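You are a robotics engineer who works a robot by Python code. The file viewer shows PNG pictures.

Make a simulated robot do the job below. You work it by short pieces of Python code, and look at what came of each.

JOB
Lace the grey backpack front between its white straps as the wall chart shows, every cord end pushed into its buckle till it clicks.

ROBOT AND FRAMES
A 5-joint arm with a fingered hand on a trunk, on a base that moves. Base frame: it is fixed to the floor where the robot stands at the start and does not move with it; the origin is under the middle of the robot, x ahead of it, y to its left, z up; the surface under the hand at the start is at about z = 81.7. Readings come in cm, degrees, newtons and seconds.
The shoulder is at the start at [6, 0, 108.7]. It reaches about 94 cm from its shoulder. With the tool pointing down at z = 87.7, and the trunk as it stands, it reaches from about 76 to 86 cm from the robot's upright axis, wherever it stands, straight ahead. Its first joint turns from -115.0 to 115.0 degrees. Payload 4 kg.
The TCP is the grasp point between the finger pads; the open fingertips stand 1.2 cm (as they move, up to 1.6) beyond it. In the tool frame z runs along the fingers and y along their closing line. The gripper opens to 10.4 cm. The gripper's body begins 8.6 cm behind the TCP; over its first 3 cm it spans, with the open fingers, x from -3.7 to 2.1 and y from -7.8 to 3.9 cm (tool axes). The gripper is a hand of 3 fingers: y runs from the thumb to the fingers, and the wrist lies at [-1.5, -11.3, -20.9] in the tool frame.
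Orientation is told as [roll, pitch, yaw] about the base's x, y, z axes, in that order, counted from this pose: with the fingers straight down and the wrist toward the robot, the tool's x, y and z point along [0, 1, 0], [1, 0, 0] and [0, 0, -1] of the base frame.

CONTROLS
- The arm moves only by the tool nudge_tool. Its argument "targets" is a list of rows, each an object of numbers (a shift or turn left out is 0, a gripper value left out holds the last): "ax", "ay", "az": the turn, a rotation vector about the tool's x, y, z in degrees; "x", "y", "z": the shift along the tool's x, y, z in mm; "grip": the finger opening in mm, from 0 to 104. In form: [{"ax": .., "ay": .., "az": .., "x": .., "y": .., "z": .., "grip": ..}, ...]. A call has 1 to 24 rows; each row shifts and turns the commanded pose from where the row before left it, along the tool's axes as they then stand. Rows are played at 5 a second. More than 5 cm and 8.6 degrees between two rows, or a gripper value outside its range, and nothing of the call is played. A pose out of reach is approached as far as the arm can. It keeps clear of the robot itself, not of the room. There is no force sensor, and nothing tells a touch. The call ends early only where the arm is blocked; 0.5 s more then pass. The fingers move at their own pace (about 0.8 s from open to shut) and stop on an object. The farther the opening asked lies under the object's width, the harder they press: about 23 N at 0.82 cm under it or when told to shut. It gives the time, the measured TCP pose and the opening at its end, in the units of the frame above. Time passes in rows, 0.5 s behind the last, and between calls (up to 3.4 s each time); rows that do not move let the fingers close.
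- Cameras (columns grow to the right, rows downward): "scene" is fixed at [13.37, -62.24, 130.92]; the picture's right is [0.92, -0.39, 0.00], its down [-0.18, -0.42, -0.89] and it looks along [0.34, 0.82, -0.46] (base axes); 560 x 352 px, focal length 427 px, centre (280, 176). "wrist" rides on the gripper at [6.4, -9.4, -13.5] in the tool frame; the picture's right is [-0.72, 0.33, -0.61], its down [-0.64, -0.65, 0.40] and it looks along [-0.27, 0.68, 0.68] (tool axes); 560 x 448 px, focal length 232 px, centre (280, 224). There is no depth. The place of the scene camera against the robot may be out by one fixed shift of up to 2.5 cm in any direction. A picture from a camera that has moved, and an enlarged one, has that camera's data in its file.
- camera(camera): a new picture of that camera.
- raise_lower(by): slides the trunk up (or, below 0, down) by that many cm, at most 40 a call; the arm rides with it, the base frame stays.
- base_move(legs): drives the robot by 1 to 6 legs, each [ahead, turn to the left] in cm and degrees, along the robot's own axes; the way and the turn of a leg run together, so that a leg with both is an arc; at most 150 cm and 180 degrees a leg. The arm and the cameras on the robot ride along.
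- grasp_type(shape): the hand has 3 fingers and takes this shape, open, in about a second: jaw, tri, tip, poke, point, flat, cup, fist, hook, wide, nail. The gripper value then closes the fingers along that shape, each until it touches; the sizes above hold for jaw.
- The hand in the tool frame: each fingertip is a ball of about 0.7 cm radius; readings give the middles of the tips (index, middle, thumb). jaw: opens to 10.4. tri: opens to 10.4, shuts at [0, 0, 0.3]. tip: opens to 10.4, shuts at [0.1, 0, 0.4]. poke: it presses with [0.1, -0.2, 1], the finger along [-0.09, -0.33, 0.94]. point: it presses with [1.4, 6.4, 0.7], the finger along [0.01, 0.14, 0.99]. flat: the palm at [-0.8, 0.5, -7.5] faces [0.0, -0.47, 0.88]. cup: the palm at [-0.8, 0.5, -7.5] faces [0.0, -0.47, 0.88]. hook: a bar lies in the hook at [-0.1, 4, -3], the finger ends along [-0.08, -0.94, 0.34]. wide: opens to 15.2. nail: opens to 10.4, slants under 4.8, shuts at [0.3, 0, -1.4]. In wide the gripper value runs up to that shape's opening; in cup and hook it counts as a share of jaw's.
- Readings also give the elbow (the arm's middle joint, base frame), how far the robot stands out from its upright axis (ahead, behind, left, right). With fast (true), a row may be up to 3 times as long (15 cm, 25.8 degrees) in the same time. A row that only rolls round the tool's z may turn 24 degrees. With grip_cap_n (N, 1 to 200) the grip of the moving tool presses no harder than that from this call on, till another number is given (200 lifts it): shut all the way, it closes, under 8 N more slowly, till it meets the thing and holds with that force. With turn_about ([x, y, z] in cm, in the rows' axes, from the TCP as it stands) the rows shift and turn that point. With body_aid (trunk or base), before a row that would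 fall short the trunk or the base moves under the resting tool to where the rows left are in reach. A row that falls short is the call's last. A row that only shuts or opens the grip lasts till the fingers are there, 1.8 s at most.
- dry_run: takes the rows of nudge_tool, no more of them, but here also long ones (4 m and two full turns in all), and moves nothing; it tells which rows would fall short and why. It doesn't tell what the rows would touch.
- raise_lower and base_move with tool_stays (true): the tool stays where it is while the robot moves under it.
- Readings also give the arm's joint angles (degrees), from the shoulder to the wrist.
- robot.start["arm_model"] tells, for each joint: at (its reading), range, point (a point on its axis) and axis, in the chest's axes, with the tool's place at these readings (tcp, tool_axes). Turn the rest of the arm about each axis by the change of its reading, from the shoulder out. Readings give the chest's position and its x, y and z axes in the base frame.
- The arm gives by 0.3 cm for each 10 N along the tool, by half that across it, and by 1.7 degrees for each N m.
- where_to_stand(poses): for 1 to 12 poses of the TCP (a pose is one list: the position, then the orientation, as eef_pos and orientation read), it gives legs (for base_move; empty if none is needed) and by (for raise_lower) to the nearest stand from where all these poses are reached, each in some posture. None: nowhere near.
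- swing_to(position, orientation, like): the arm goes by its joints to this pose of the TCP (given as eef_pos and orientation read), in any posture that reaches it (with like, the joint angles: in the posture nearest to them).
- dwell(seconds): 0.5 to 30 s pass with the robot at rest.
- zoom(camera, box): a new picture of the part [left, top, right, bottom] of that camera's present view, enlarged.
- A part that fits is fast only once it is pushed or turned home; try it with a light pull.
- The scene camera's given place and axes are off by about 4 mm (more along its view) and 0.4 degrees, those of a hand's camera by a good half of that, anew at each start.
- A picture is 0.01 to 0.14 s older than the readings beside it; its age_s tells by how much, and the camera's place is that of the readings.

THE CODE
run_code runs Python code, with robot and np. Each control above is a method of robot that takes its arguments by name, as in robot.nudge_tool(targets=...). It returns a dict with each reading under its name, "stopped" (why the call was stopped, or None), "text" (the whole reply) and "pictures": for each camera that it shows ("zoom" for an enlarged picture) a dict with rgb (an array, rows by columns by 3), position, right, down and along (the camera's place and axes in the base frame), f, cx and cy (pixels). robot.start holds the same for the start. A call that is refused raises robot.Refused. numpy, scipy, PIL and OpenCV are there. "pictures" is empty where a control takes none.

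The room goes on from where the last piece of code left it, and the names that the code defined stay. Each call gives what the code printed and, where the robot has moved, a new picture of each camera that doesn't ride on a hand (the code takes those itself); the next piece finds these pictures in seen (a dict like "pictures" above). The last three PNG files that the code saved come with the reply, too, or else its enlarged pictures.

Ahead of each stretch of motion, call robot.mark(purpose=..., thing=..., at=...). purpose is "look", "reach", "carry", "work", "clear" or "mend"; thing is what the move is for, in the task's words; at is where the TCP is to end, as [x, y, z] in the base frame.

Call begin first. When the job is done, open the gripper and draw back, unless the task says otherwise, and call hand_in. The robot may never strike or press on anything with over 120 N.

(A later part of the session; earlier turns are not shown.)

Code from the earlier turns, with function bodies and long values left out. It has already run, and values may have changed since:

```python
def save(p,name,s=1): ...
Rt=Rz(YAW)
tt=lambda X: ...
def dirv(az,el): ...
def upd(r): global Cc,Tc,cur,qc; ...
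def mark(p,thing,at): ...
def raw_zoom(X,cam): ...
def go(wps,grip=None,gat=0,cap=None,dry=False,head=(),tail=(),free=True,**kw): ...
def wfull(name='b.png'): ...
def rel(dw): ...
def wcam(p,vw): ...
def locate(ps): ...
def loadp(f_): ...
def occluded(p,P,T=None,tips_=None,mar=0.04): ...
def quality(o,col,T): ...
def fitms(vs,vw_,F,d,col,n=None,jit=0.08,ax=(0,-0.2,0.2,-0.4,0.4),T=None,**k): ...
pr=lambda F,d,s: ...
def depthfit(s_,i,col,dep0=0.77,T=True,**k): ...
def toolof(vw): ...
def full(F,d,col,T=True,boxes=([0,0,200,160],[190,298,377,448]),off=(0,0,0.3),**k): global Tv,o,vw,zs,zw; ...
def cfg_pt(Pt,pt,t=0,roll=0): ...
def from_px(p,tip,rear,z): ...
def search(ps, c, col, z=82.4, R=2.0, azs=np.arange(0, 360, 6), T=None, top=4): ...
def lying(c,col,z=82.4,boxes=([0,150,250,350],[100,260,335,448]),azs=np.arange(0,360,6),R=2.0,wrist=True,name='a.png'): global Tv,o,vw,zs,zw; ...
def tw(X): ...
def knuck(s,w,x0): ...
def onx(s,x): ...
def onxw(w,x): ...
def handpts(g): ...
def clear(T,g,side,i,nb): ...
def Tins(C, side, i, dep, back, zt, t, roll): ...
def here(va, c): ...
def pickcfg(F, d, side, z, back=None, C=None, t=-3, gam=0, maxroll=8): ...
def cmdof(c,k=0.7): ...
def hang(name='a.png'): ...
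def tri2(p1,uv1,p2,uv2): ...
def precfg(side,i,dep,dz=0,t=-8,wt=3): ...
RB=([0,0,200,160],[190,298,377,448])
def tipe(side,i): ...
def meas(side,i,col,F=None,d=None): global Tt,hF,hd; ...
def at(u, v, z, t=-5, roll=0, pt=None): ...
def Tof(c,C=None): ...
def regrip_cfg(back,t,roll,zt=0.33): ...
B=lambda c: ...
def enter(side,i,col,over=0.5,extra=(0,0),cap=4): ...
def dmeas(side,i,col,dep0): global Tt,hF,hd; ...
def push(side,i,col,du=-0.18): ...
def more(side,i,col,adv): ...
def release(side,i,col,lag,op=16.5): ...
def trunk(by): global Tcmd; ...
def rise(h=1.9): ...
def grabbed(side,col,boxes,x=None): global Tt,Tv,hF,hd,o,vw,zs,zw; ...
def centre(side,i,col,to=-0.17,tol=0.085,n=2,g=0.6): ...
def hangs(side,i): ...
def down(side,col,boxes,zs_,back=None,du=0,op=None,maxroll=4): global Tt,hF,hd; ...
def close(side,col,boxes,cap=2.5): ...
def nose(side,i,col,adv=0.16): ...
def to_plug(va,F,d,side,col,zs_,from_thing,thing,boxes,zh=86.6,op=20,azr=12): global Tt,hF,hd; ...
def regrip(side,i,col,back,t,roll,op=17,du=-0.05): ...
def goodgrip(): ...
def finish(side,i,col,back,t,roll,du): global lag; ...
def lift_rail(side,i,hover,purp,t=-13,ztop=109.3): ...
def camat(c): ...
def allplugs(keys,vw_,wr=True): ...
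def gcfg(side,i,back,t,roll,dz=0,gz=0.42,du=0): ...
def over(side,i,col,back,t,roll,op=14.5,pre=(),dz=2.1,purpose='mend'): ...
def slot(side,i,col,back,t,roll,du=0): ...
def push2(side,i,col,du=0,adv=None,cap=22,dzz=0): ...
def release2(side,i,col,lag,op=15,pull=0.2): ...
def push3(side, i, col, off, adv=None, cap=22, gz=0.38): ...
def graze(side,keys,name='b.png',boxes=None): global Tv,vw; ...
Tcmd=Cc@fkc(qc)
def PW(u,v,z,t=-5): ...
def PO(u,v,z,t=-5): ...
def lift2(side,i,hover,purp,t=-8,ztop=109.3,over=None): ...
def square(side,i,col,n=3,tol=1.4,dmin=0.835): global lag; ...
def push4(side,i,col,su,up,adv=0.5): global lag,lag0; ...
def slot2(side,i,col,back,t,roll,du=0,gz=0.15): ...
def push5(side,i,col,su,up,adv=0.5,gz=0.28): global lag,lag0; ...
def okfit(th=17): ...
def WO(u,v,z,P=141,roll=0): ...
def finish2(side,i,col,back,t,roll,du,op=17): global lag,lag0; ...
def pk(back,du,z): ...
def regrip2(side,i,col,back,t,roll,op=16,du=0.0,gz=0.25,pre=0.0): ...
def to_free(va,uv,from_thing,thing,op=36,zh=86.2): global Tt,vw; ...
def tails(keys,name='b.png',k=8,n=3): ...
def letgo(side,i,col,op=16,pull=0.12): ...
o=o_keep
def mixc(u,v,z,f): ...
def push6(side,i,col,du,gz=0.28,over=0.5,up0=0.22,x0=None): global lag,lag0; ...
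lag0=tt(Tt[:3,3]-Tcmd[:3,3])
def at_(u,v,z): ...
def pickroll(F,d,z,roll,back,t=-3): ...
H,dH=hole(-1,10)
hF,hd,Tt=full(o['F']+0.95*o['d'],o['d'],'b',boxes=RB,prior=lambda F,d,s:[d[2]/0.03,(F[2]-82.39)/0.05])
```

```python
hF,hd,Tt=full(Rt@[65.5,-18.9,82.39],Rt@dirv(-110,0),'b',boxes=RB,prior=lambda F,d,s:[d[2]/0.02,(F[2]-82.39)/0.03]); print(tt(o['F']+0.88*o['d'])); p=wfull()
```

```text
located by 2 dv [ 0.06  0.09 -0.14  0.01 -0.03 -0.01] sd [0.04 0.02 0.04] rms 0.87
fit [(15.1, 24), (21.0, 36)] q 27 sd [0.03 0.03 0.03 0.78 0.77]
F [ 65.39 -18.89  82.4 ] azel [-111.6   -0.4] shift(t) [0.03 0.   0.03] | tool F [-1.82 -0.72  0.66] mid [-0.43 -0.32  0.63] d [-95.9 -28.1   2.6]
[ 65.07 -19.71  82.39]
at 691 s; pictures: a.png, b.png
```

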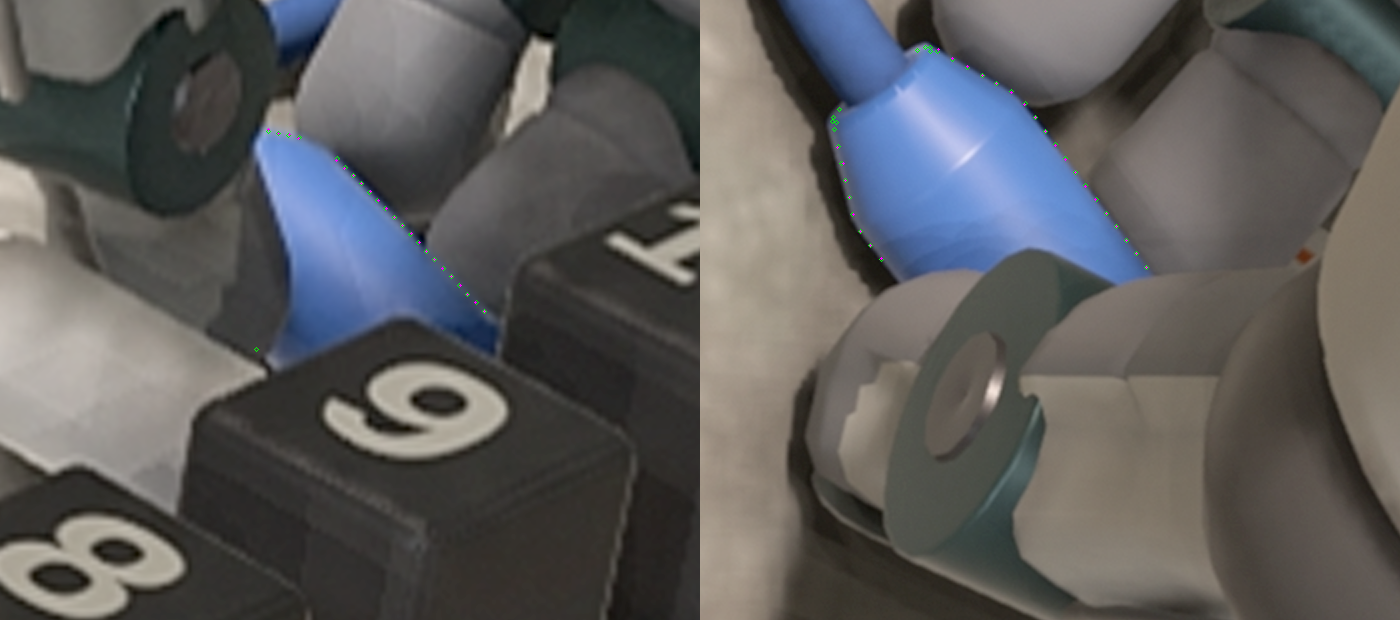

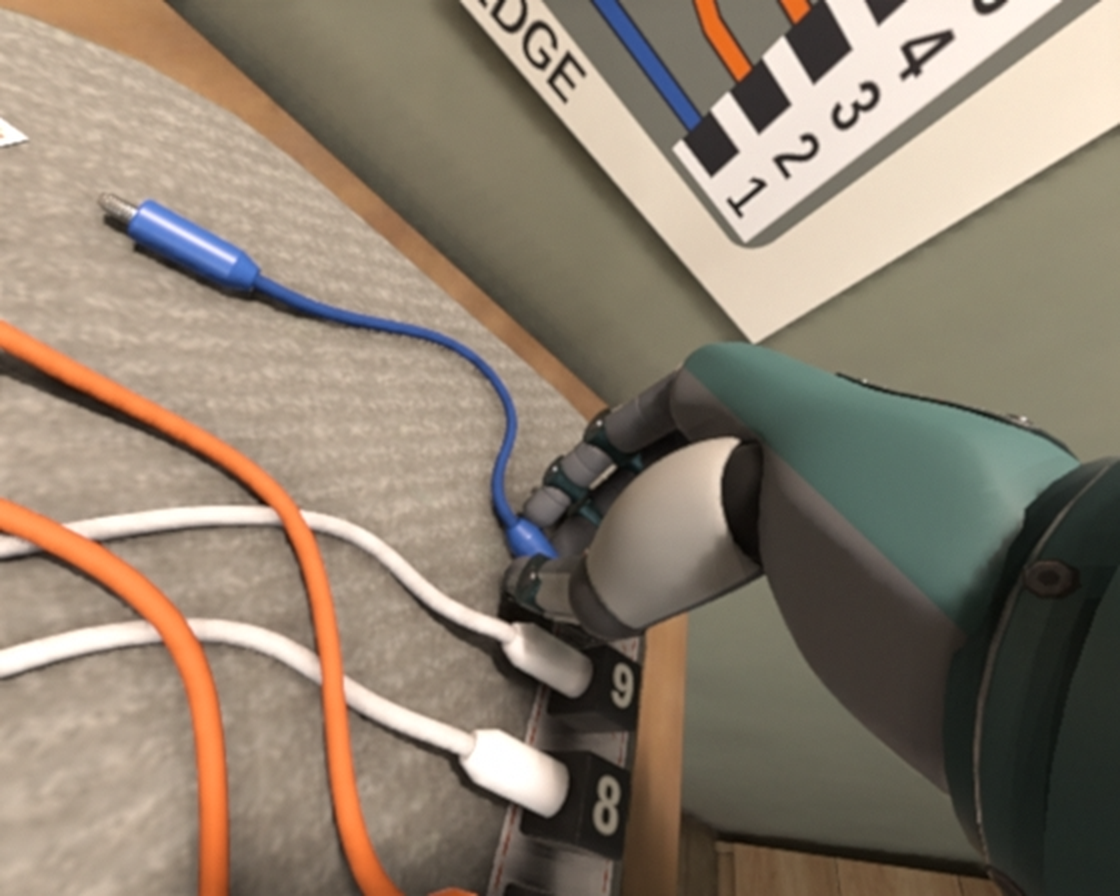

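```python
go([at_(66.6,-16.95,83.3),at_(68.3,-17.05,83.32),at_(68.5,-17.8,83.2)],step=0.6,free=False)
flat=lambda F,d,s:[d[2]/0.02,(F[2]-82.45)/0.05]
hF,hd,Tt=full(Tc[:3,:3]@hF+Tc[:3,3],Tc[:3,:3]@hd,'b',boxes=RB,prior=flat); print(tt(o['F']+0.88*o['d']),tt(Tt[:3,3]),cur['fingertips'])
z=raw_zoom(Rt@[66.5,-19.8,83],'scene'); save(z,'b.png',2)
```

```text
t 693.4 tcp(t) [ 68.27 -17.77  83.25] rpy [-2.0, -2.8, 6.6] gap 0.99 q [97.8 70.6 56.8 12.7 -3.1] stop None
  rows 7 meas-cmd(t) [-0.22  0.03  0.05] rot [ 0.18 -0.19 -0.41] tips [0.64, 1.19, 0.39] [-0.11, -1.38, 0.35]
located by 3 dv [ 0.05 -0.01 -0.09  0.   -0.   -0.01] sd [0.03 0.02 0.04] rms 0.88
fit [(7.8, 12), (20.5, 38)] q 21 sd [0.04 0.04 0.04 0.88 0.92]
F [ 67.78 -19.5   82.49] azel [-107.8   -0.5] shift(t) [0.02 0.   0.01] | tool F [-1.89 -0.5   0.75] mid [-0.47 -0.19  0.71] d [-97.6 -21.6   3.1]
[ 67.51 -20.34  82.49] [ 68.42 -17.64  83.21] [[0.64, 1.19, 0.39], [-1.14, 0.8, 0.39], [-0.11, -1.38, 0.35]]
at 693 s; pictures: scene, a.png, b.png
```

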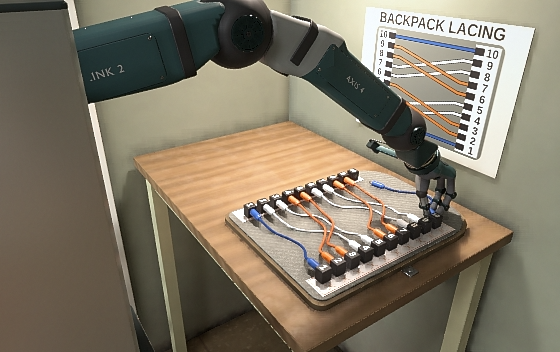

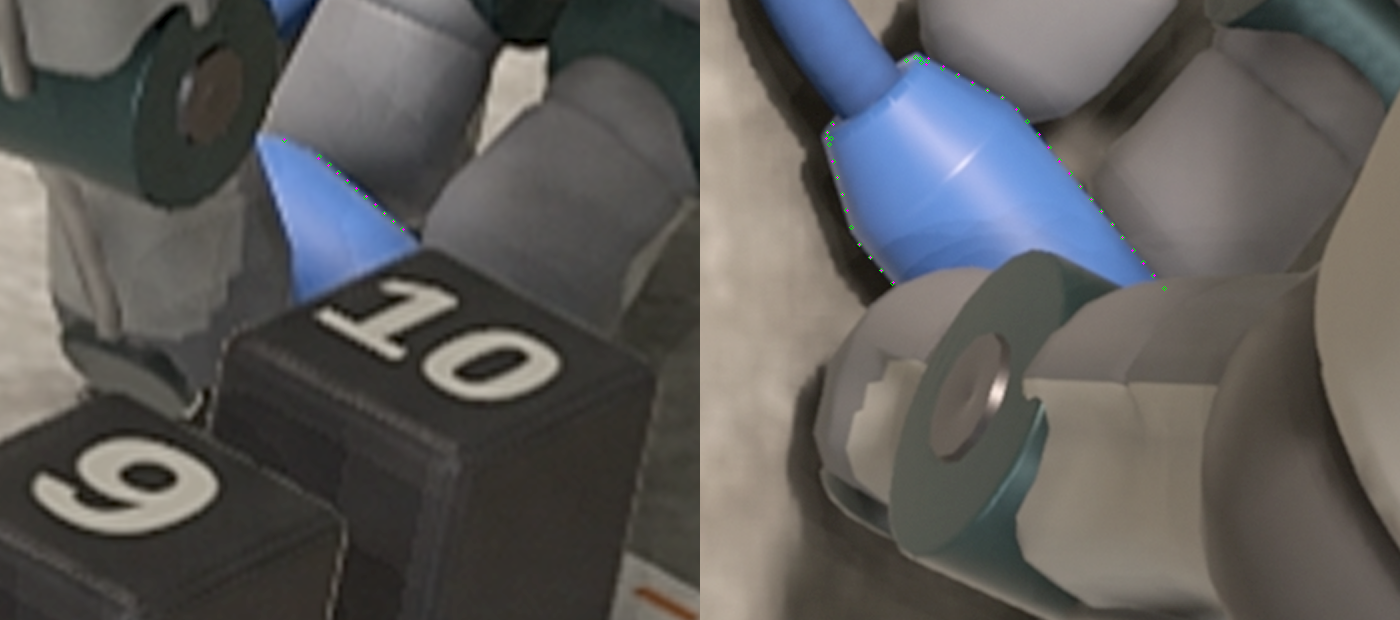

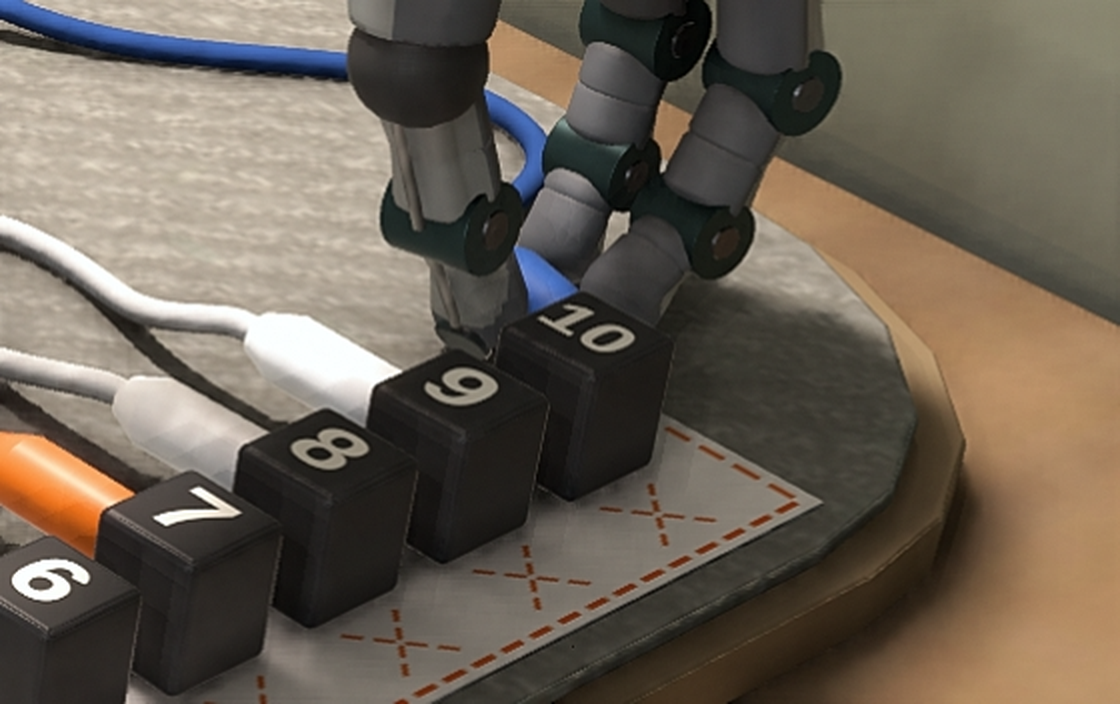

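```python
print(tt(Tcmd[:3,3]),tt(Tc[:3,3]))
go([at_(67.75,-17.75,83.1),at_(67.05,-17.75,83.05)],step=0.3,free=False)
flat=lambda F,d,s:[d[2]/0.02,(F[2]-82.41)/0.05]
hF,hd,Tt=full(Rt@[66.95,-19.5,82.41],Rt@dirv(-97,0),'b',boxes=RB,prior=flat); print(tt(o['F']+0.88*o['d']),tt(Tt[:3,3]),cur['fingertips'])
```

```text
[ 68.5 -17.8  83.2] [ 68.27 -17.77  83.25]
t 695.1 tcp(t) [ 67.11 -17.67  82.96] rpy [-1.8, -3.1, 6.2] gap 0.96 q [97.9 68.2 62.2  9.4 -2.8] stop None
  rows 7 meas-cmd(t) [ 0.06  0.08 -0.09] rot [-0.12 -0.   -0.12] tips [0.64, 1.19, 0.39] [-0.07, -1.27, 0.24]
located by 2 dv [ 0.02  0.02 -0.1   0.03 -0.02 -0.02] sd [0.03 0.01 0.04] rms 0.52
fit [(6.8, 12), (20.7, 39)] q 20 sd [0.04 0.03 0.04 0.74 0.85]
F [ 67.02 -19.56  82.42] azel [-94.5   0.2] shift(t) [ 0.03 -0.01  0.03] | tool F [-1.98  0.01  0.79] mid [-0.53 -0.02  0.74] d [-99.9   2.    3. ]
[ 66.95 -20.44  82.42] [ 67.16 -17.57  83.14] [[0.64, 1.19, 0.39], [-1.15, 1.06, 0.51], [-0.07, -1.27, 0.24]]
at 695 s; pictures: scene, a.png
```

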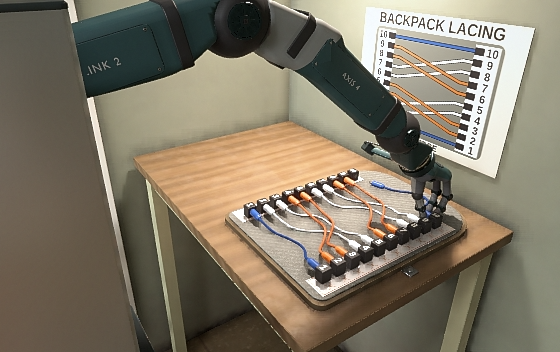

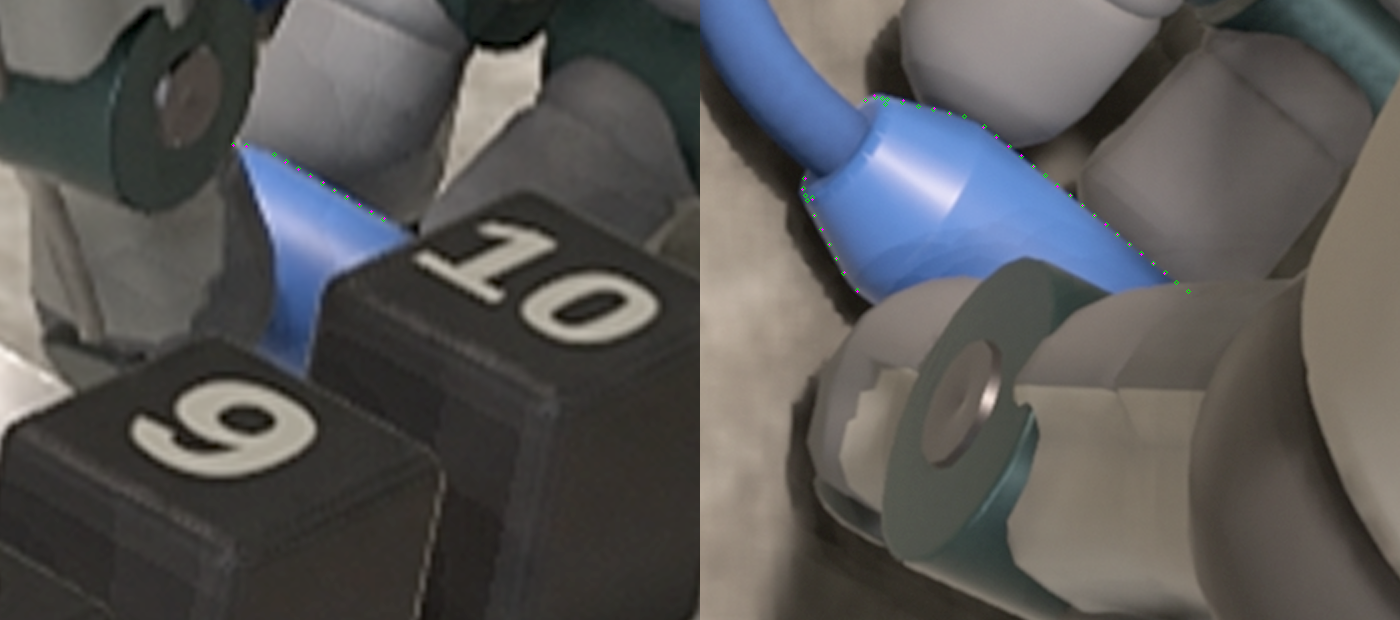

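```python
go([at_(66.93,-17.75,83.02)],step=0.3,ease=False,free=False,tail=[dict(grip=17)])
go([at_(66.98,-18.08,82.9)],step=0.4,ease=False,free=False,tail=[dict(grip=0)],cap=2.5)
hF,hd,Tt=full(Rt@[66.95,-19.55,82.41],Rt@dirv(-93,0),'b',boxes=RB,prior=flat); print(tt(o['F']+0.88*o['d']),tt(Tt[:3,3]),cur['fingertips'])
```

```text
t 696.3 tcp(t) [ 66.93 -17.6   83.02] rpy [-1.8, -2.9, 6.1] gap 1.58 q [98.  68.1 62.7  9.3 -2.8] stop None
  rows 2 meas-cmd(t) [0.   0.15 0.  ] rot [ 0.08  0.   -0.04] tips [0.65, 1.48, 0.41] [-0.06, -1.5, 0.19]
t 697.4 tcp(t) [ 66.89 -17.94  82.97] rpy [-1.9, -2.8, 6.1] gap 0.73 q [98.1 68.2 62.2  9.7 -2.9] stop None
  rows 2 meas-cmd(t) [-0.09  0.14  0.07] rot [ 0.18 -0.09 -0.28] tips [0.69, 0.93, 0.41] [0.03, -1.42, 0.29]
located by 2 dv [ 0.17 -0.02  0.03 -0.   -0.01  0.02] sd [0.03 0.01 0.04] rms 0.74
fit [(6.3, 11), (18.6, 42)] q 17 sd [0.06 0.04 0.04 0.66 0.93]
F [ 66.93 -19.58  82.43] azel [-86.5   0.2] shift(t) [0.02 0.   0.01] | tool F [-1.74  0.07  0.72] mid [-0.31 -0.16  0.67] d [-98.6  16.    3.9]
[ 66.98 -20.46  82.44] [ 67.   -17.81  83.09] [[0.69, 0.93, 0.41], [-1.13, 1.28, 0.4], [0.03, -1.42, 0.29]]
at 697 s; pictures: scene, a.png
```

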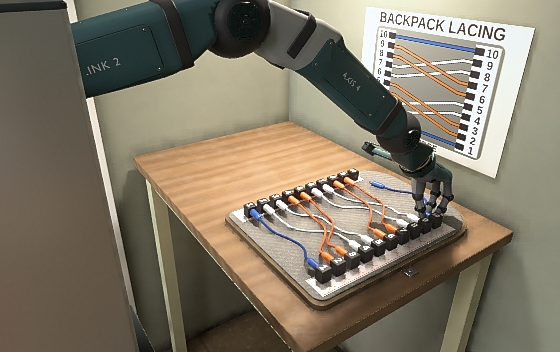

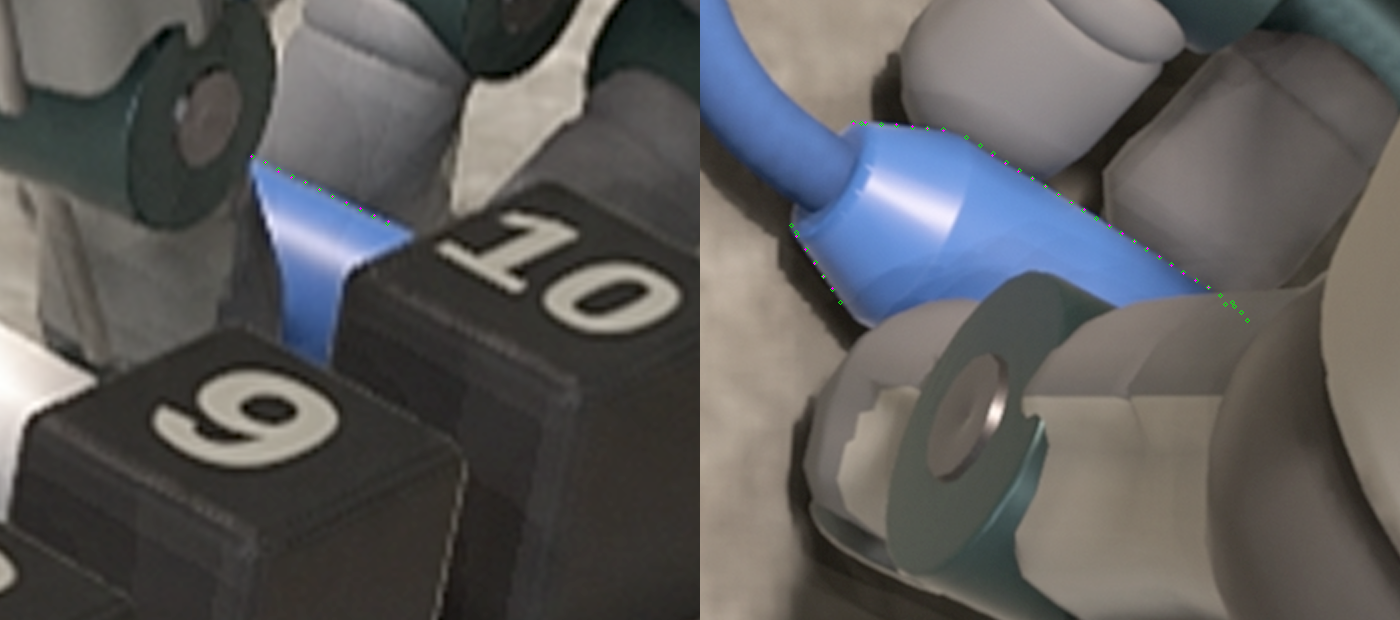

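```python
mark('carry','blue cord end to right buckle 10',H-2.8*dH+[0,0,0.7])
c6=precfg(-1,10,-0.6,0,-3); print(precfg.m,tt(c6[:3]),c6[3:]); c6[:3]-=Rt@[0,-0.05,-0.08]
cm=at_(66.3,-16.55,83.85); cm[3:]=c6[3:]
go([at_(67.1,-16.9,83.35),cm,c6],step=0.6,free=False); meas(-1,10,'b')
```

```text
2.2440052753477606 [ 65.65 -16.58  84.07] [139.98   0.06]
t 699.0 tcp(t) [ 65.61 -16.53  84.01] rpy [0.1, -3.2, 4.5] gap 0.76 q [97.3 64.3 68.8  6.7  0.1] stop None
  rows 7 meas-cmd(t) [-0.04 -0.   -0.14] rot [-0.17  0.07 -0.07] tips [0.67, 0.99, 0.27] [0.11, -1.43, 0.26]
located by 2 dv [ 0.03  0.1  -0.13  0.02 -0.03 -0.03] sd [0.04 0.02 0.04] rms 0.75
fit [(46.5, 90), (21.6, 41)] q 49 sd [0.03 0.03 0.03 0.5  0.5 ]
F [ 65.4  -18.15  83.39] azel [-94.7  -1.9] shift(t) [0.02 0.02 0.02] | tool F [-1.76 -0.13  0.68] mid [-0.31 -0.2   0.63] d [-99.8   4.6   3.4]
pin tip: du -0.23 dz 0.04 depth -0.77  angle 5.1
  true-cmd [ 0.07  0.11 -0.07] [[0.67, 0.99, 0.27], [-1.19, 1.01, 0.43], [0.11, -1.43, 0.26]]
at 699 s; pictures: scene, a.png
```

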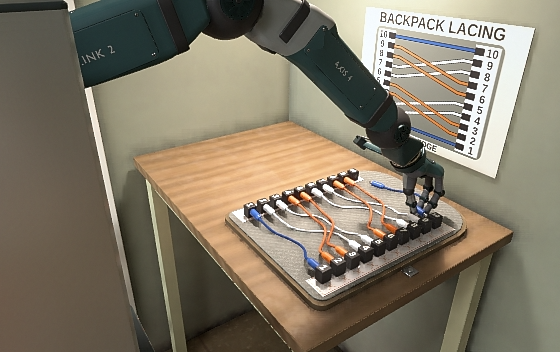

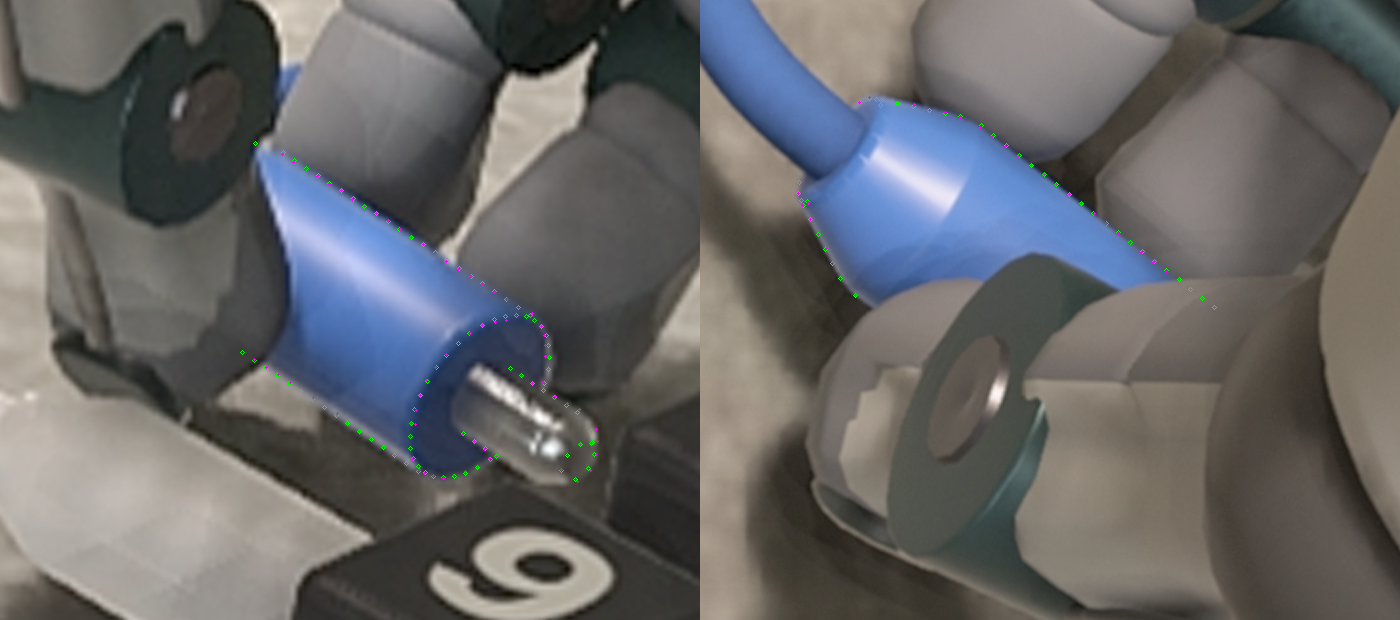

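```python
mark('work','blue cord end into right buckle 10',H-2.0*dH+[0,0,0.5])
c6=precfg(-1,10,-0.35,0,-3); print(precfg.m,tt(c6[:3]),c6[3:]); c6=cmdof(c6,0.6)
go([c6],step=0.3,free=False); meas(-1,10,'b')
```

```text
1.7291751166943385 [ 65.77 -16.78  83.89] [139.89  -4.95]
t 700.0 tcp(t) [ 65.67 -16.78  83.78] rpy [-3.1, -2.6, 8.5] gap 0.76 q [97.3 64.9 67.5  7.7 -4.9] stop None
  rows 3 meas-cmd(t) [-0.06  0.07 -0.16] rot [ 0.38  0.1  -0.08] tips [0.67, 0.99, 0.27] [0.11, -1.43, 0.26]
located by 2 dv [ 0.07 -0.05  0.04  0.    0.01  0.  ] sd [0.03 0.02 0.04] rms 0.38
fit [(26.6, 60), (19.2, 40)] q 31 sd [0.03 0.03 0.03 0.5  0.56]
F [ 65.64 -18.5   83.24] azel [-89.9   0.4] shift(t) [-0.    0.01  0.  ] | tool F [-1.77 -0.06  0.77] mid [-0.33 -0.15  0.7 ] d [-99.7   6.1   5. ]
pin tip: du 0.08 dz -0.08 depth -0.42  angle 0.5
  true-cmd [ 0.04  0.16 -0.02] [[0.67, 0.99, 0.27], [-1.19, 1.01, 0.43], [0.11, -1.43, 0.26]]
at 700 s; pictures: scene, a.png
```

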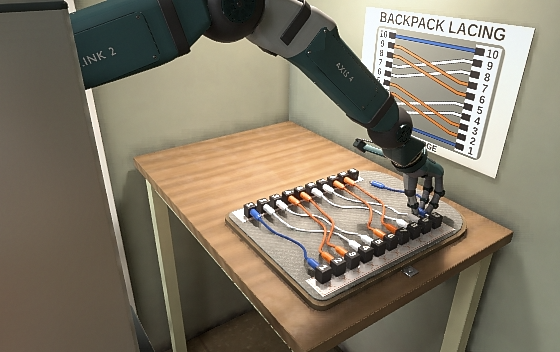

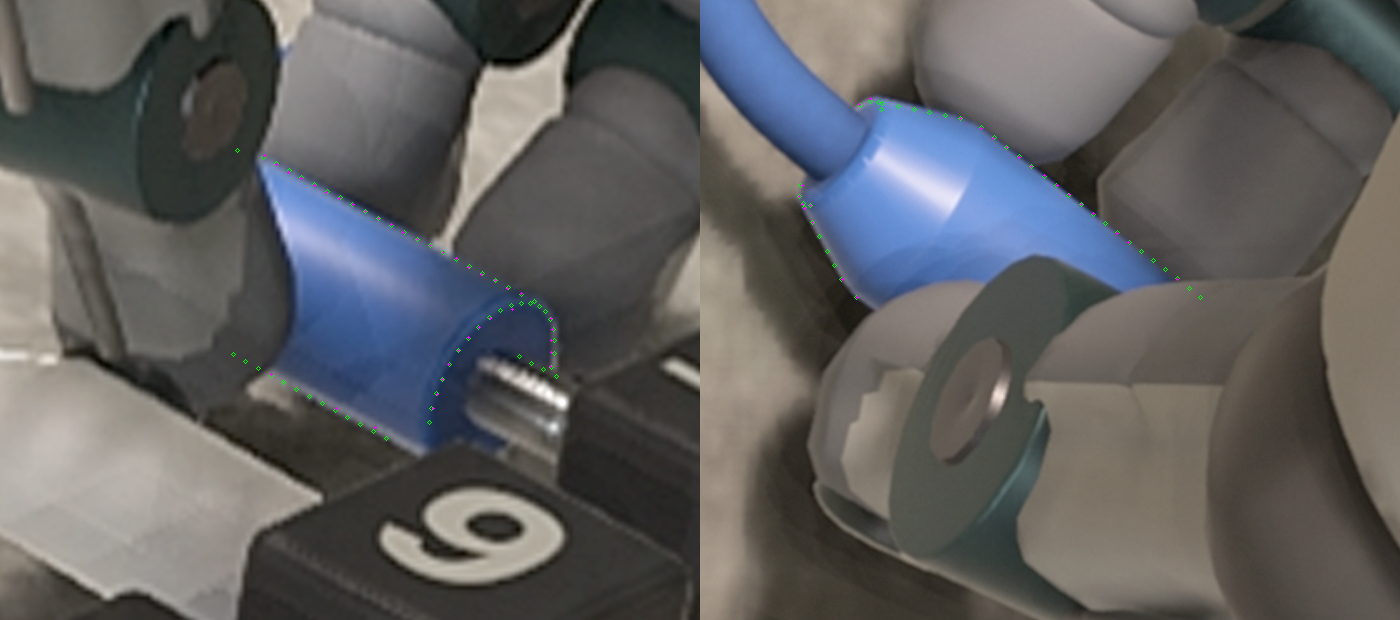

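```python
go([rel(Rt@[-0.05,-0.22,0.07])],step=0.3,ease=False,free=False); meas(-1,10,'b')
```

```text
t 700.5 tcp(t) [ 65.67 -17.12  83.9 ] rpy [-3.2, -2.7, 8.4] gap 0.76 q [97.5 64.8 67.6  7.8 -5. ] stop None
  rows 1 meas-cmd(t) [-0.01 -0.05 -0.11] rot [ 0.27  0.02 -0.17] tips [0.67, 0.99, 0.27] [0.11, -1.43, 0.26]
located by 2 dv [ 0.02 -0.01 -0.06  0.01 -0.01 -0.01] sd [0.03 0.02 0.04] rms 0.35
fit [(26.7, 54), (19.7, 40)] q 32 sd [0.03 0.04 0.03 0.71 0.72]
F [ 65.6  -18.79  83.36] azel [-92.    2.4] shift(t) [ 0.03 -0.    0.02] | tool F [-1.8  -0.11  0.73] mid [-0.35 -0.15  0.71] d [-99.9   2.7   1.7]
pin tip: du 0.01 dz 0.07 depth -0.14  angle 3.1
  true-cmd [ 0.1   0.11 -0.02] [[0.67, 0.99, 0.27], [-1.19, 1.01, 0.43], [0.11, -1.43, 0.26]]
at 701 s; pictures: scene, a.png
```

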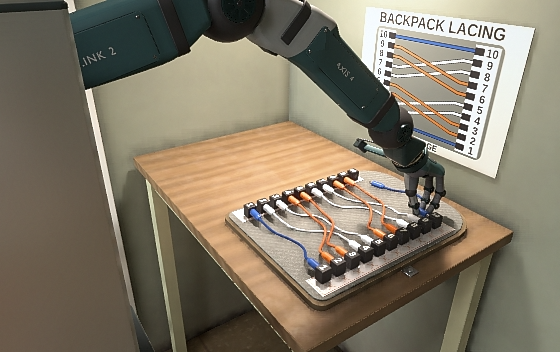

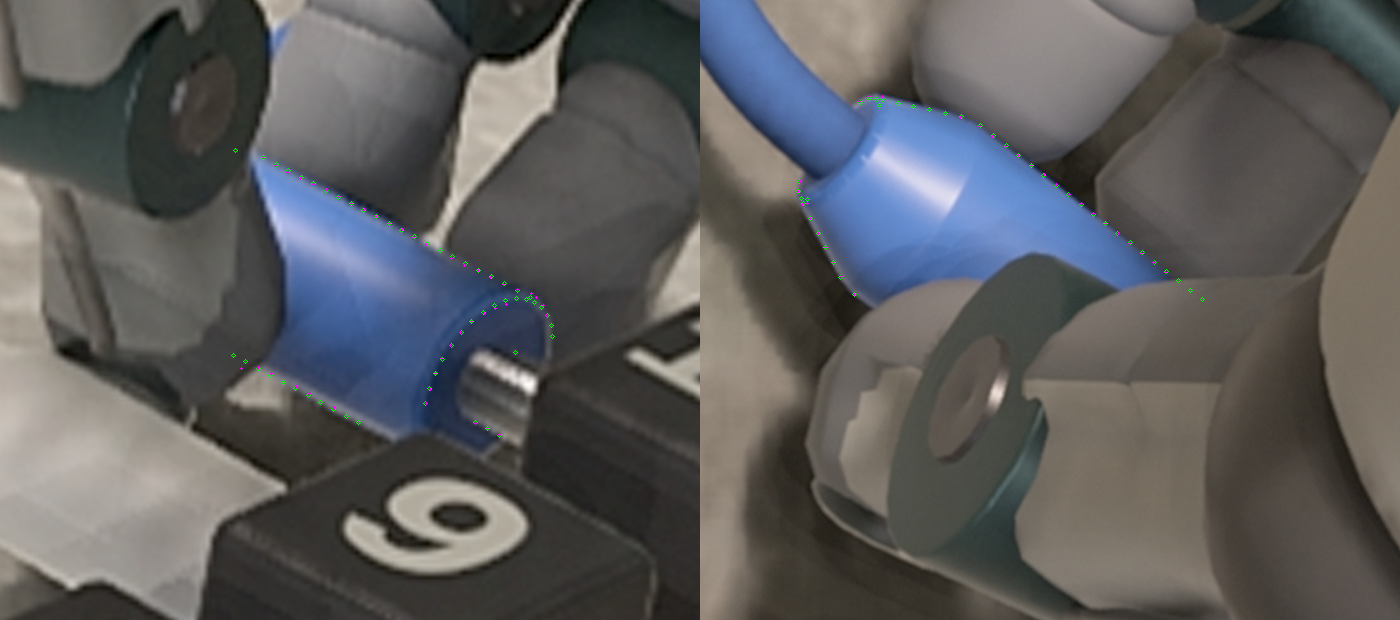

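```python
hFm=np.array([-1.77,-0.10,0.73]); hdm=np.array([-0.998,0.045,0.034]); e=tt(Tt[:3,:3]@(hFm+0.88*hdm)+Tt[:3,3]-H); print(e-[0.02,0,-0.02])
go([rel(Rt@[-0.03,-0.46,0.0])],step=0.23,ease=False,free=False,cap=3.5); meas(-1,10,'b',H+(0.15-.88)*dH,o['d'])
```

```text
[0.02 0.16 0.07]
t 701.4 tcp(t) [ 65.64 -17.33  83.83] rpy [-3.1, -2.6, 8.0] gap 0.55 q [97.8 64.7 67.8  7.6 -4.9] stop None
  rows 3 meas-cmd(t) [-0.01  0.2  -0.18] rot [ 0.37  0.11 -0.13] tips [0.59, 1.06, 0.42] [0.15, -1.36, 0.44]
located by 2 dv [-0.04  0.01 -0.13  0.03 -0.02 -0.03] sd [0.03 0.02 0.04] rms 0.62
fit [(21.7, 41), (17.3, 40)] q 27 sd [0.03 0.04 0.03 0.81 0.93]
F [ 65.54 -19.04  83.27] azel [-91.4   2.4] shift(t) [ 0.02 -0.01  0.01] | tool F [-1.75 -0.07  0.76] mid [-0.3  -0.13  0.74] d [-99.9   4.4   1.4]
pin tip: du -0.03 dz -0.02 depth 0.12  angle 2.8
  true-cmd [ 0.05  0.26 -0.07] [[0.59, 1.06, 0.42], [-1.09, 1.13, 0.51], [0.15, -1.36, 0.44]]
at 701 s; pictures: scene, a.png
```

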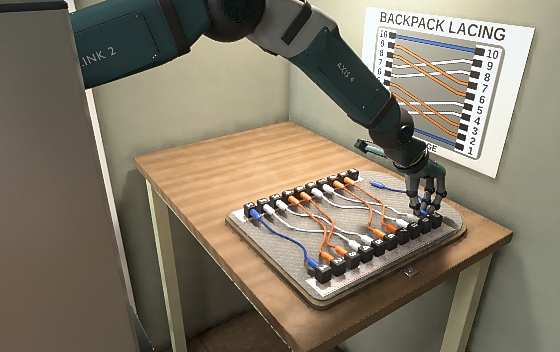

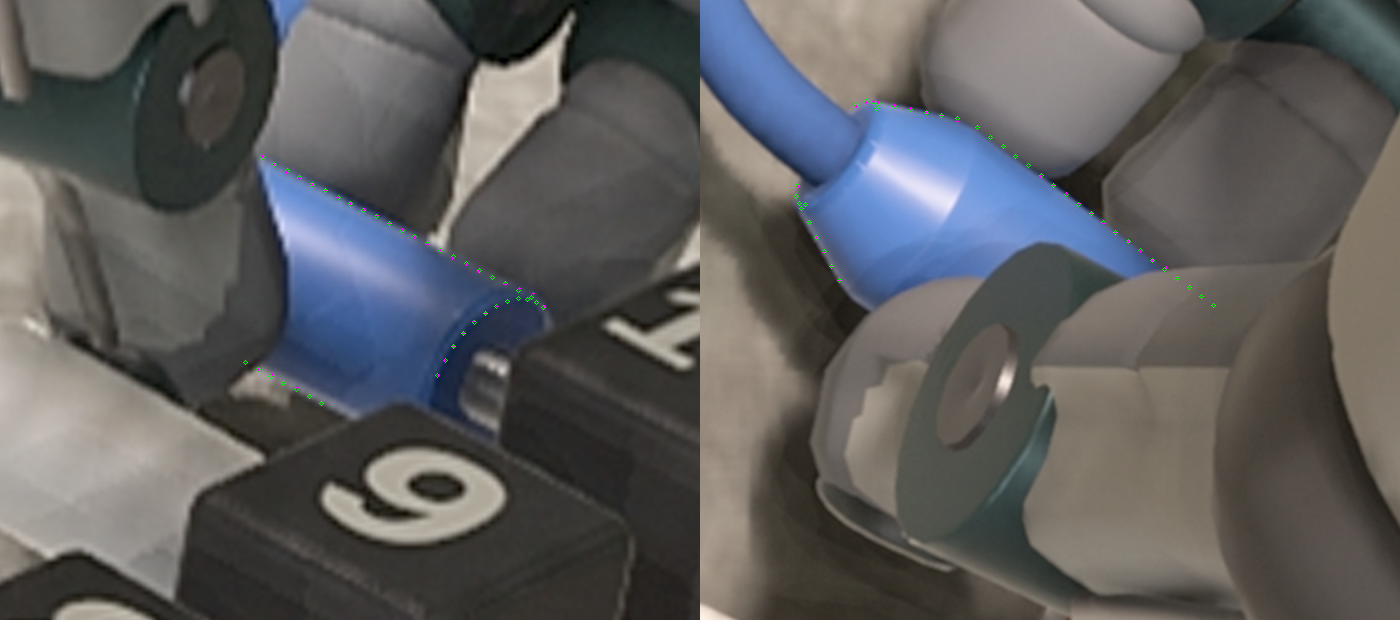

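```python
regrip2(-1,10,'b',2.15,-3,-5,op=16,pre=0.1,gz=0.22)
```

```text
t 702.9 tcp(t) [ 65.67 -17.57  83.93] rpy [-3.2, -2.7, 7.9] gap 1.45 q [97.9 64.8 67.7  7.7 -5. ] stop None
  rows 3 meas-cmd(t) [ 0.02  0.06 -0.11] rot [ 0.27  0.04 -0.12] tips [0.61, 1.49, 0.38] [0.06, -1.67, 0.37]
t 703.8 tcp(t) [ 65.55 -16.88  83.3 ] rpy [-3.3, -2.8, 8.4] gap 1.44 q [97.4 65.  68.2  6.8 -5. ] stop None
  rows 3 meas-cmd(t) [ 0.02  0.01 -0.19] rot [ 0.07 -0.08 -0.02] tips [0.61, 1.49, 0.38] [0.06, -1.56, 0.4]
located by 2 dv [-0.06  0.04 -0.09  0.01 -0.01 -0.02] sd [0.03 0.02 0.04] rms 0.47
fit [(25.3, 52), (22.3, 48)] q 33 sd [0.03 0.03 0.03 0.39 0.34]
F [ 65.56 -19.12  83.21] azel [-91.1   4.7] shift(t) [ 0.02 -0.01  0.02] | tool F [-2.31  0.17  0.38] mid [-0.87  0.11  0.42] d [-99.9   4.5  -2.6]
pin tip: du -0.01 dz -0.04 depth 0.19  angle 4.8
  true-cmd [-0.01  0.11 -0.03] [[0.61, 1.49, 0.38], [-1.07, 1.5, 0.4], [0.06, -1.56, 0.4]]
at 704 s; pictures: scene, a.png
```

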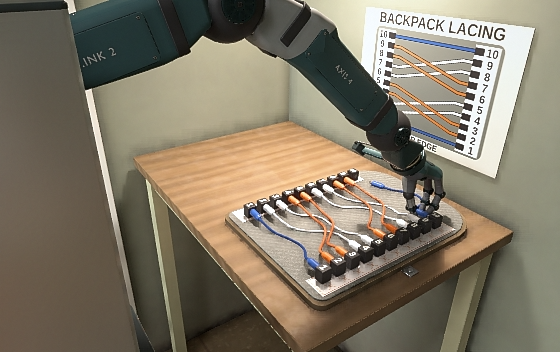

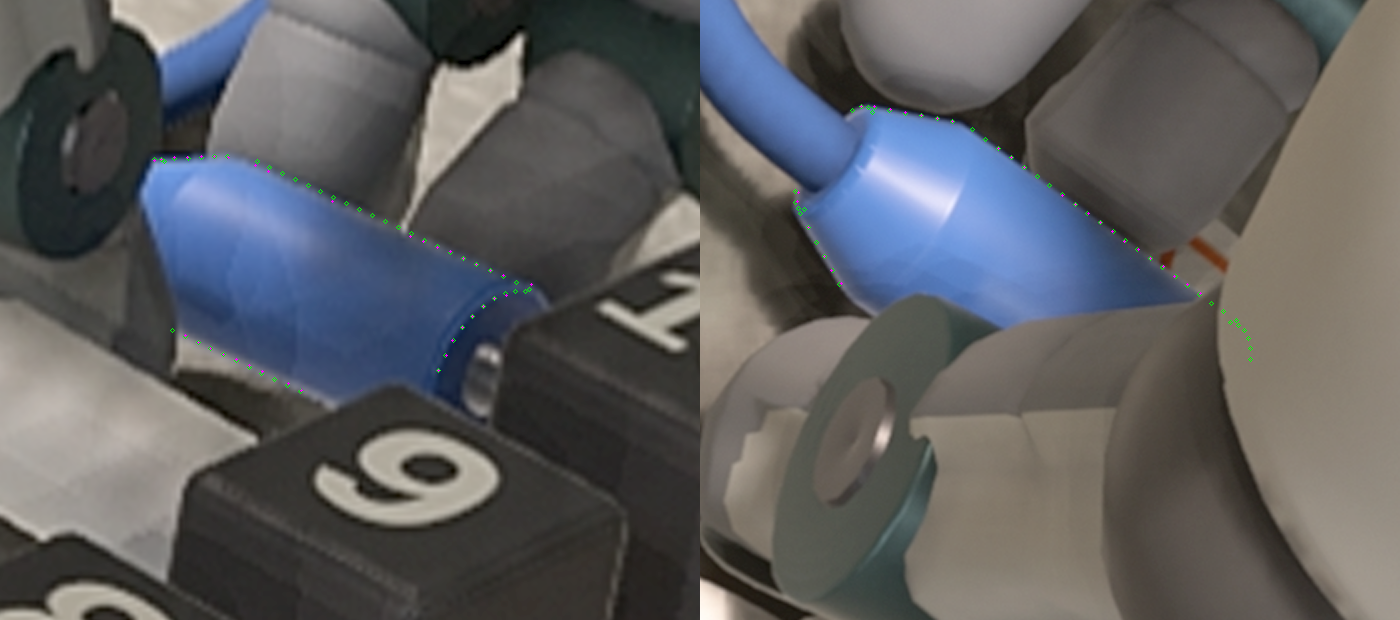

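```python
push6(-1,10,'b',-0.11,up0=0.13,over=0.35,x0=-2.17)
```

```text
t 705.0 tcp(t) [ 65.42 -16.99  83.19] rpy [-3.3, -2.7, 8.4] gap 0.84 q [97.5 65.4 67.8  7.  -5. ] stop None
  rows 2 meas-cmd(t) [-0.21  0.03 -0.16] rot [ 0.16 -0.07 -0.13] tips [0.94, 1.0, 0.47] [0.07, -1.0, 0.22]
t 706.4 tcp(t) [ 65.4  -17.49  83.39] rpy [-3.2, -2.6, 7.8] gap 0.76 q [97.9 65.  68.   7.2 -4.8] stop None
  rows 5 meas-cmd(t) [-0.07  0.56 -0.34] rot [ 0.26  0.03 -0.34] tips [0.64, 1.04, 0.35] [0.07, -1.0, 0.22]
located by 2 dv [ 0.04 -0.11 -0.03  0.01 -0.01 -0.01] sd [0.03 0.02 0.04] rms 0.57
fit [(12.6, 25), (18.8, 32)] q 23 sd [0.03 0.03 0.02 0.68 0.72]
F [ 65.59 -19.58  83.28] azel [-91.8   0.9] shift(t) [ 0.01 -0.    0.  ] | tool F [-2.15  0.21  0.32] mid [-0.71  0.15  0.26] d [-99.8   3.9   4.1]
pin tip: du 0.01 dz -0.03 depth 0.66  angle 2.0
  true-cmd [ 0.05  0.65 -0.25] [[0.64, 1.04, 0.35], [-0.99, 1.18, 0.42], [0.07, -1.0, 0.22]]
lag [ 0.07  0.54 -0.22]
at 706 s; pictures: scene, a.png
```

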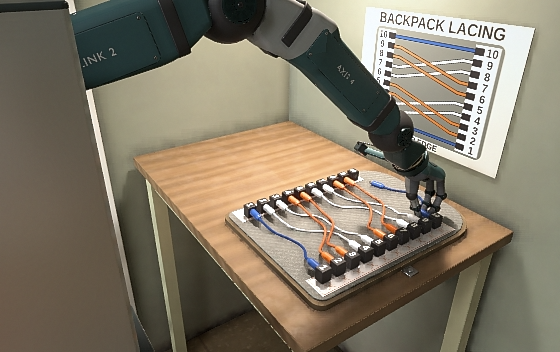

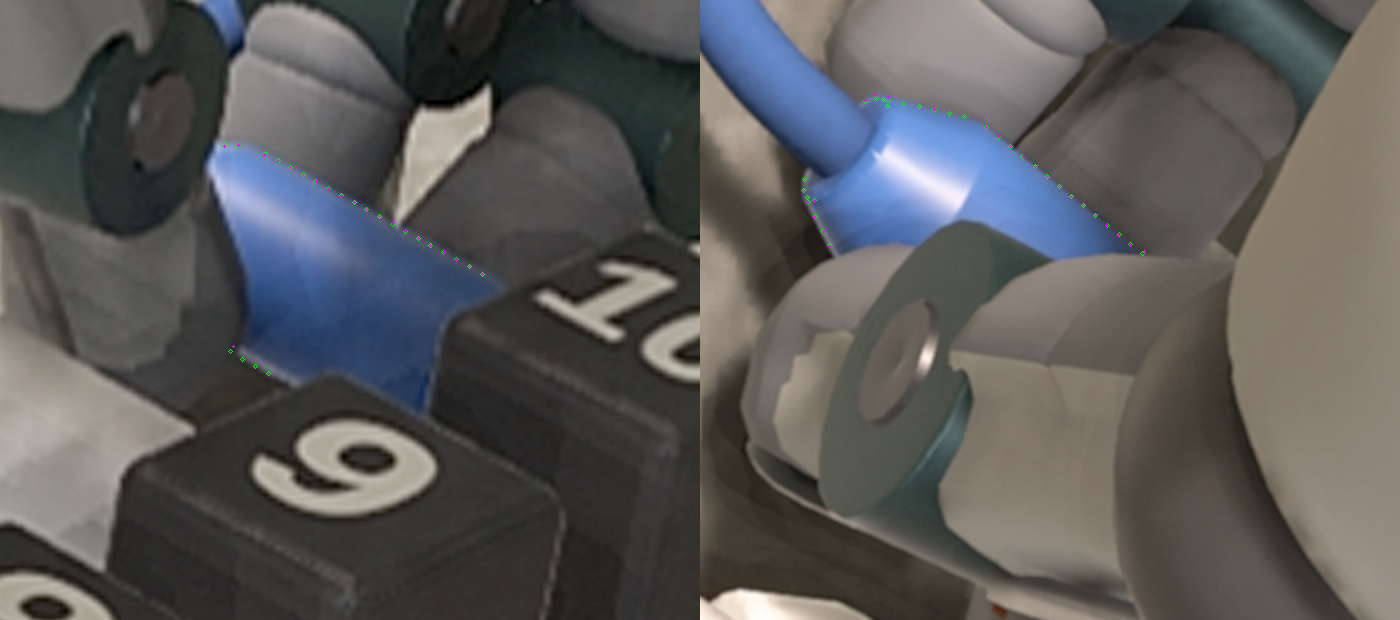

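```python
go([rel(Rt@[-0.1,-0.22,0.02])],step=0.25,ease=False,free=False)
dep,d,lag=dmeas(-1,10,'b',0.83); print('lag',lag-lag0)
```

```text
t 706.8 tcp(t) [ 65.4  -17.64  83.51] rpy [-3.1, -2.6, 7.8] gap 0.76 q [98.  64.9 68.1  7.2 -4.9] stop None
  rows 1 meas-cmd(t) [ 0.03  0.61 -0.24] rot [ 0.24  0.19 -0.55] tips [0.64, 1.04, 0.35] [0.07, -1.0, 0.22]
located by 2 dv [ 0.05  0.01 -0.08  0.02 -0.01 -0.02] sd [0.04 0.02 0.04] rms 0.53
fit [(11.6, 21), (17.1, 28)] q 21 sd [0.03 0.03 0.02 0.75 0.79]
F [ 65.57 -19.74  83.29] azel [-91.6  -0. ] shift(t) [0.01 0.01 0.01] | tool F [-2.16  0.21  0.34] mid [-0.71  0.15  0.26] d [-99.7   4.4   5.7]
pin tip: du -0.01 dz -0.04 depth 0.82  angle 1.6
  true-cmd [ 0.14  0.7  -0.25] [[0.64, 1.04, 0.35], [-0.94, 1.29, 0.4], [0.07, -1.0, 0.22]]
lag [ 0.15  0.59 -0.22]
at 707 s; pictures: scene, a.png
```

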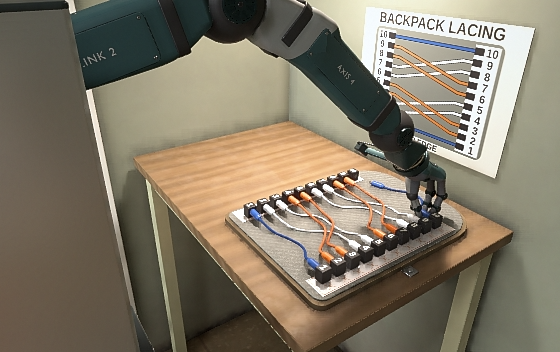

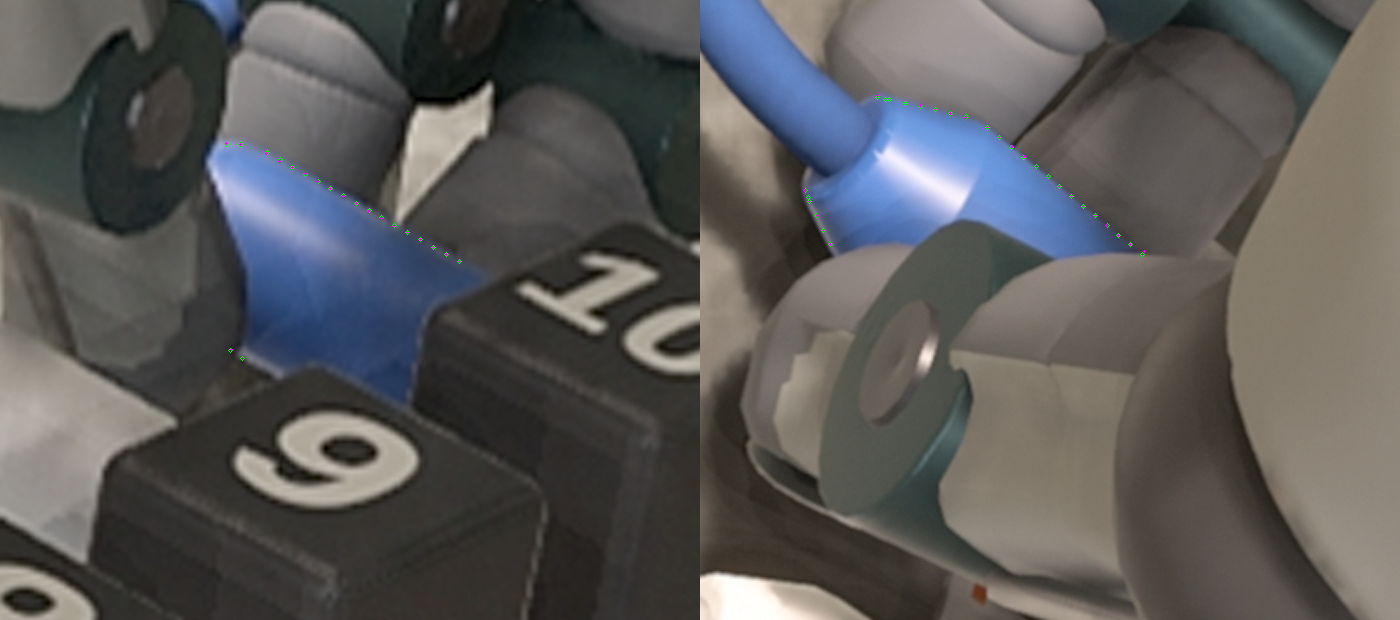

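```python
go([rel(Rt@[-0.09,-0.11,0.0])],step=0.25,ease=False,free=False)
dep,d,lag=dmeas(-1,10,'b',0.85); print('lag',lag-lag0)
```

```text
t 707.3 tcp(t) [ 65.4  -17.62  83.51] rpy [-3.1, -2.6, 7.8] gap 0.76 q [98.1 64.8 68.3  7.1 -5. ] stop None
  rows 1 meas-cmd(t) [ 0.12  0.74 -0.24] rot [ 0.23  0.2  -0.65] tips [0.64, 1.04, 0.35] [0.07, -1.0, 0.22]
located by 2 dv [ 0.05  0.02 -0.08  0.02 -0.01 -0.02] sd [0.04 0.02 0.04] rms 0.54
fit [(11.7, 21), (17.0, 29)] q 21 sd [0.03 0.03 0.02 0.76 0.79]
F [ 65.57 -19.79  83.29] azel [-91.3  -0. ] shift(t) [0.02 0.01 0.01] | tool F [-2.16  0.24  0.37] mid [-0.71  0.17  0.28] d [-99.7   4.9   5.8]
pin tip: du -0.00 dz -0.03 depth 0.87  angle 1.3
  true-cmd [ 0.19  0.77 -0.22] [[0.64, 1.04, 0.35], [-0.94, 1.29, 0.4], [0.07, -1.0, 0.22]]
lag [ 0.21  0.66 -0.19]
at 707 s; pictures: scene, a.png
```

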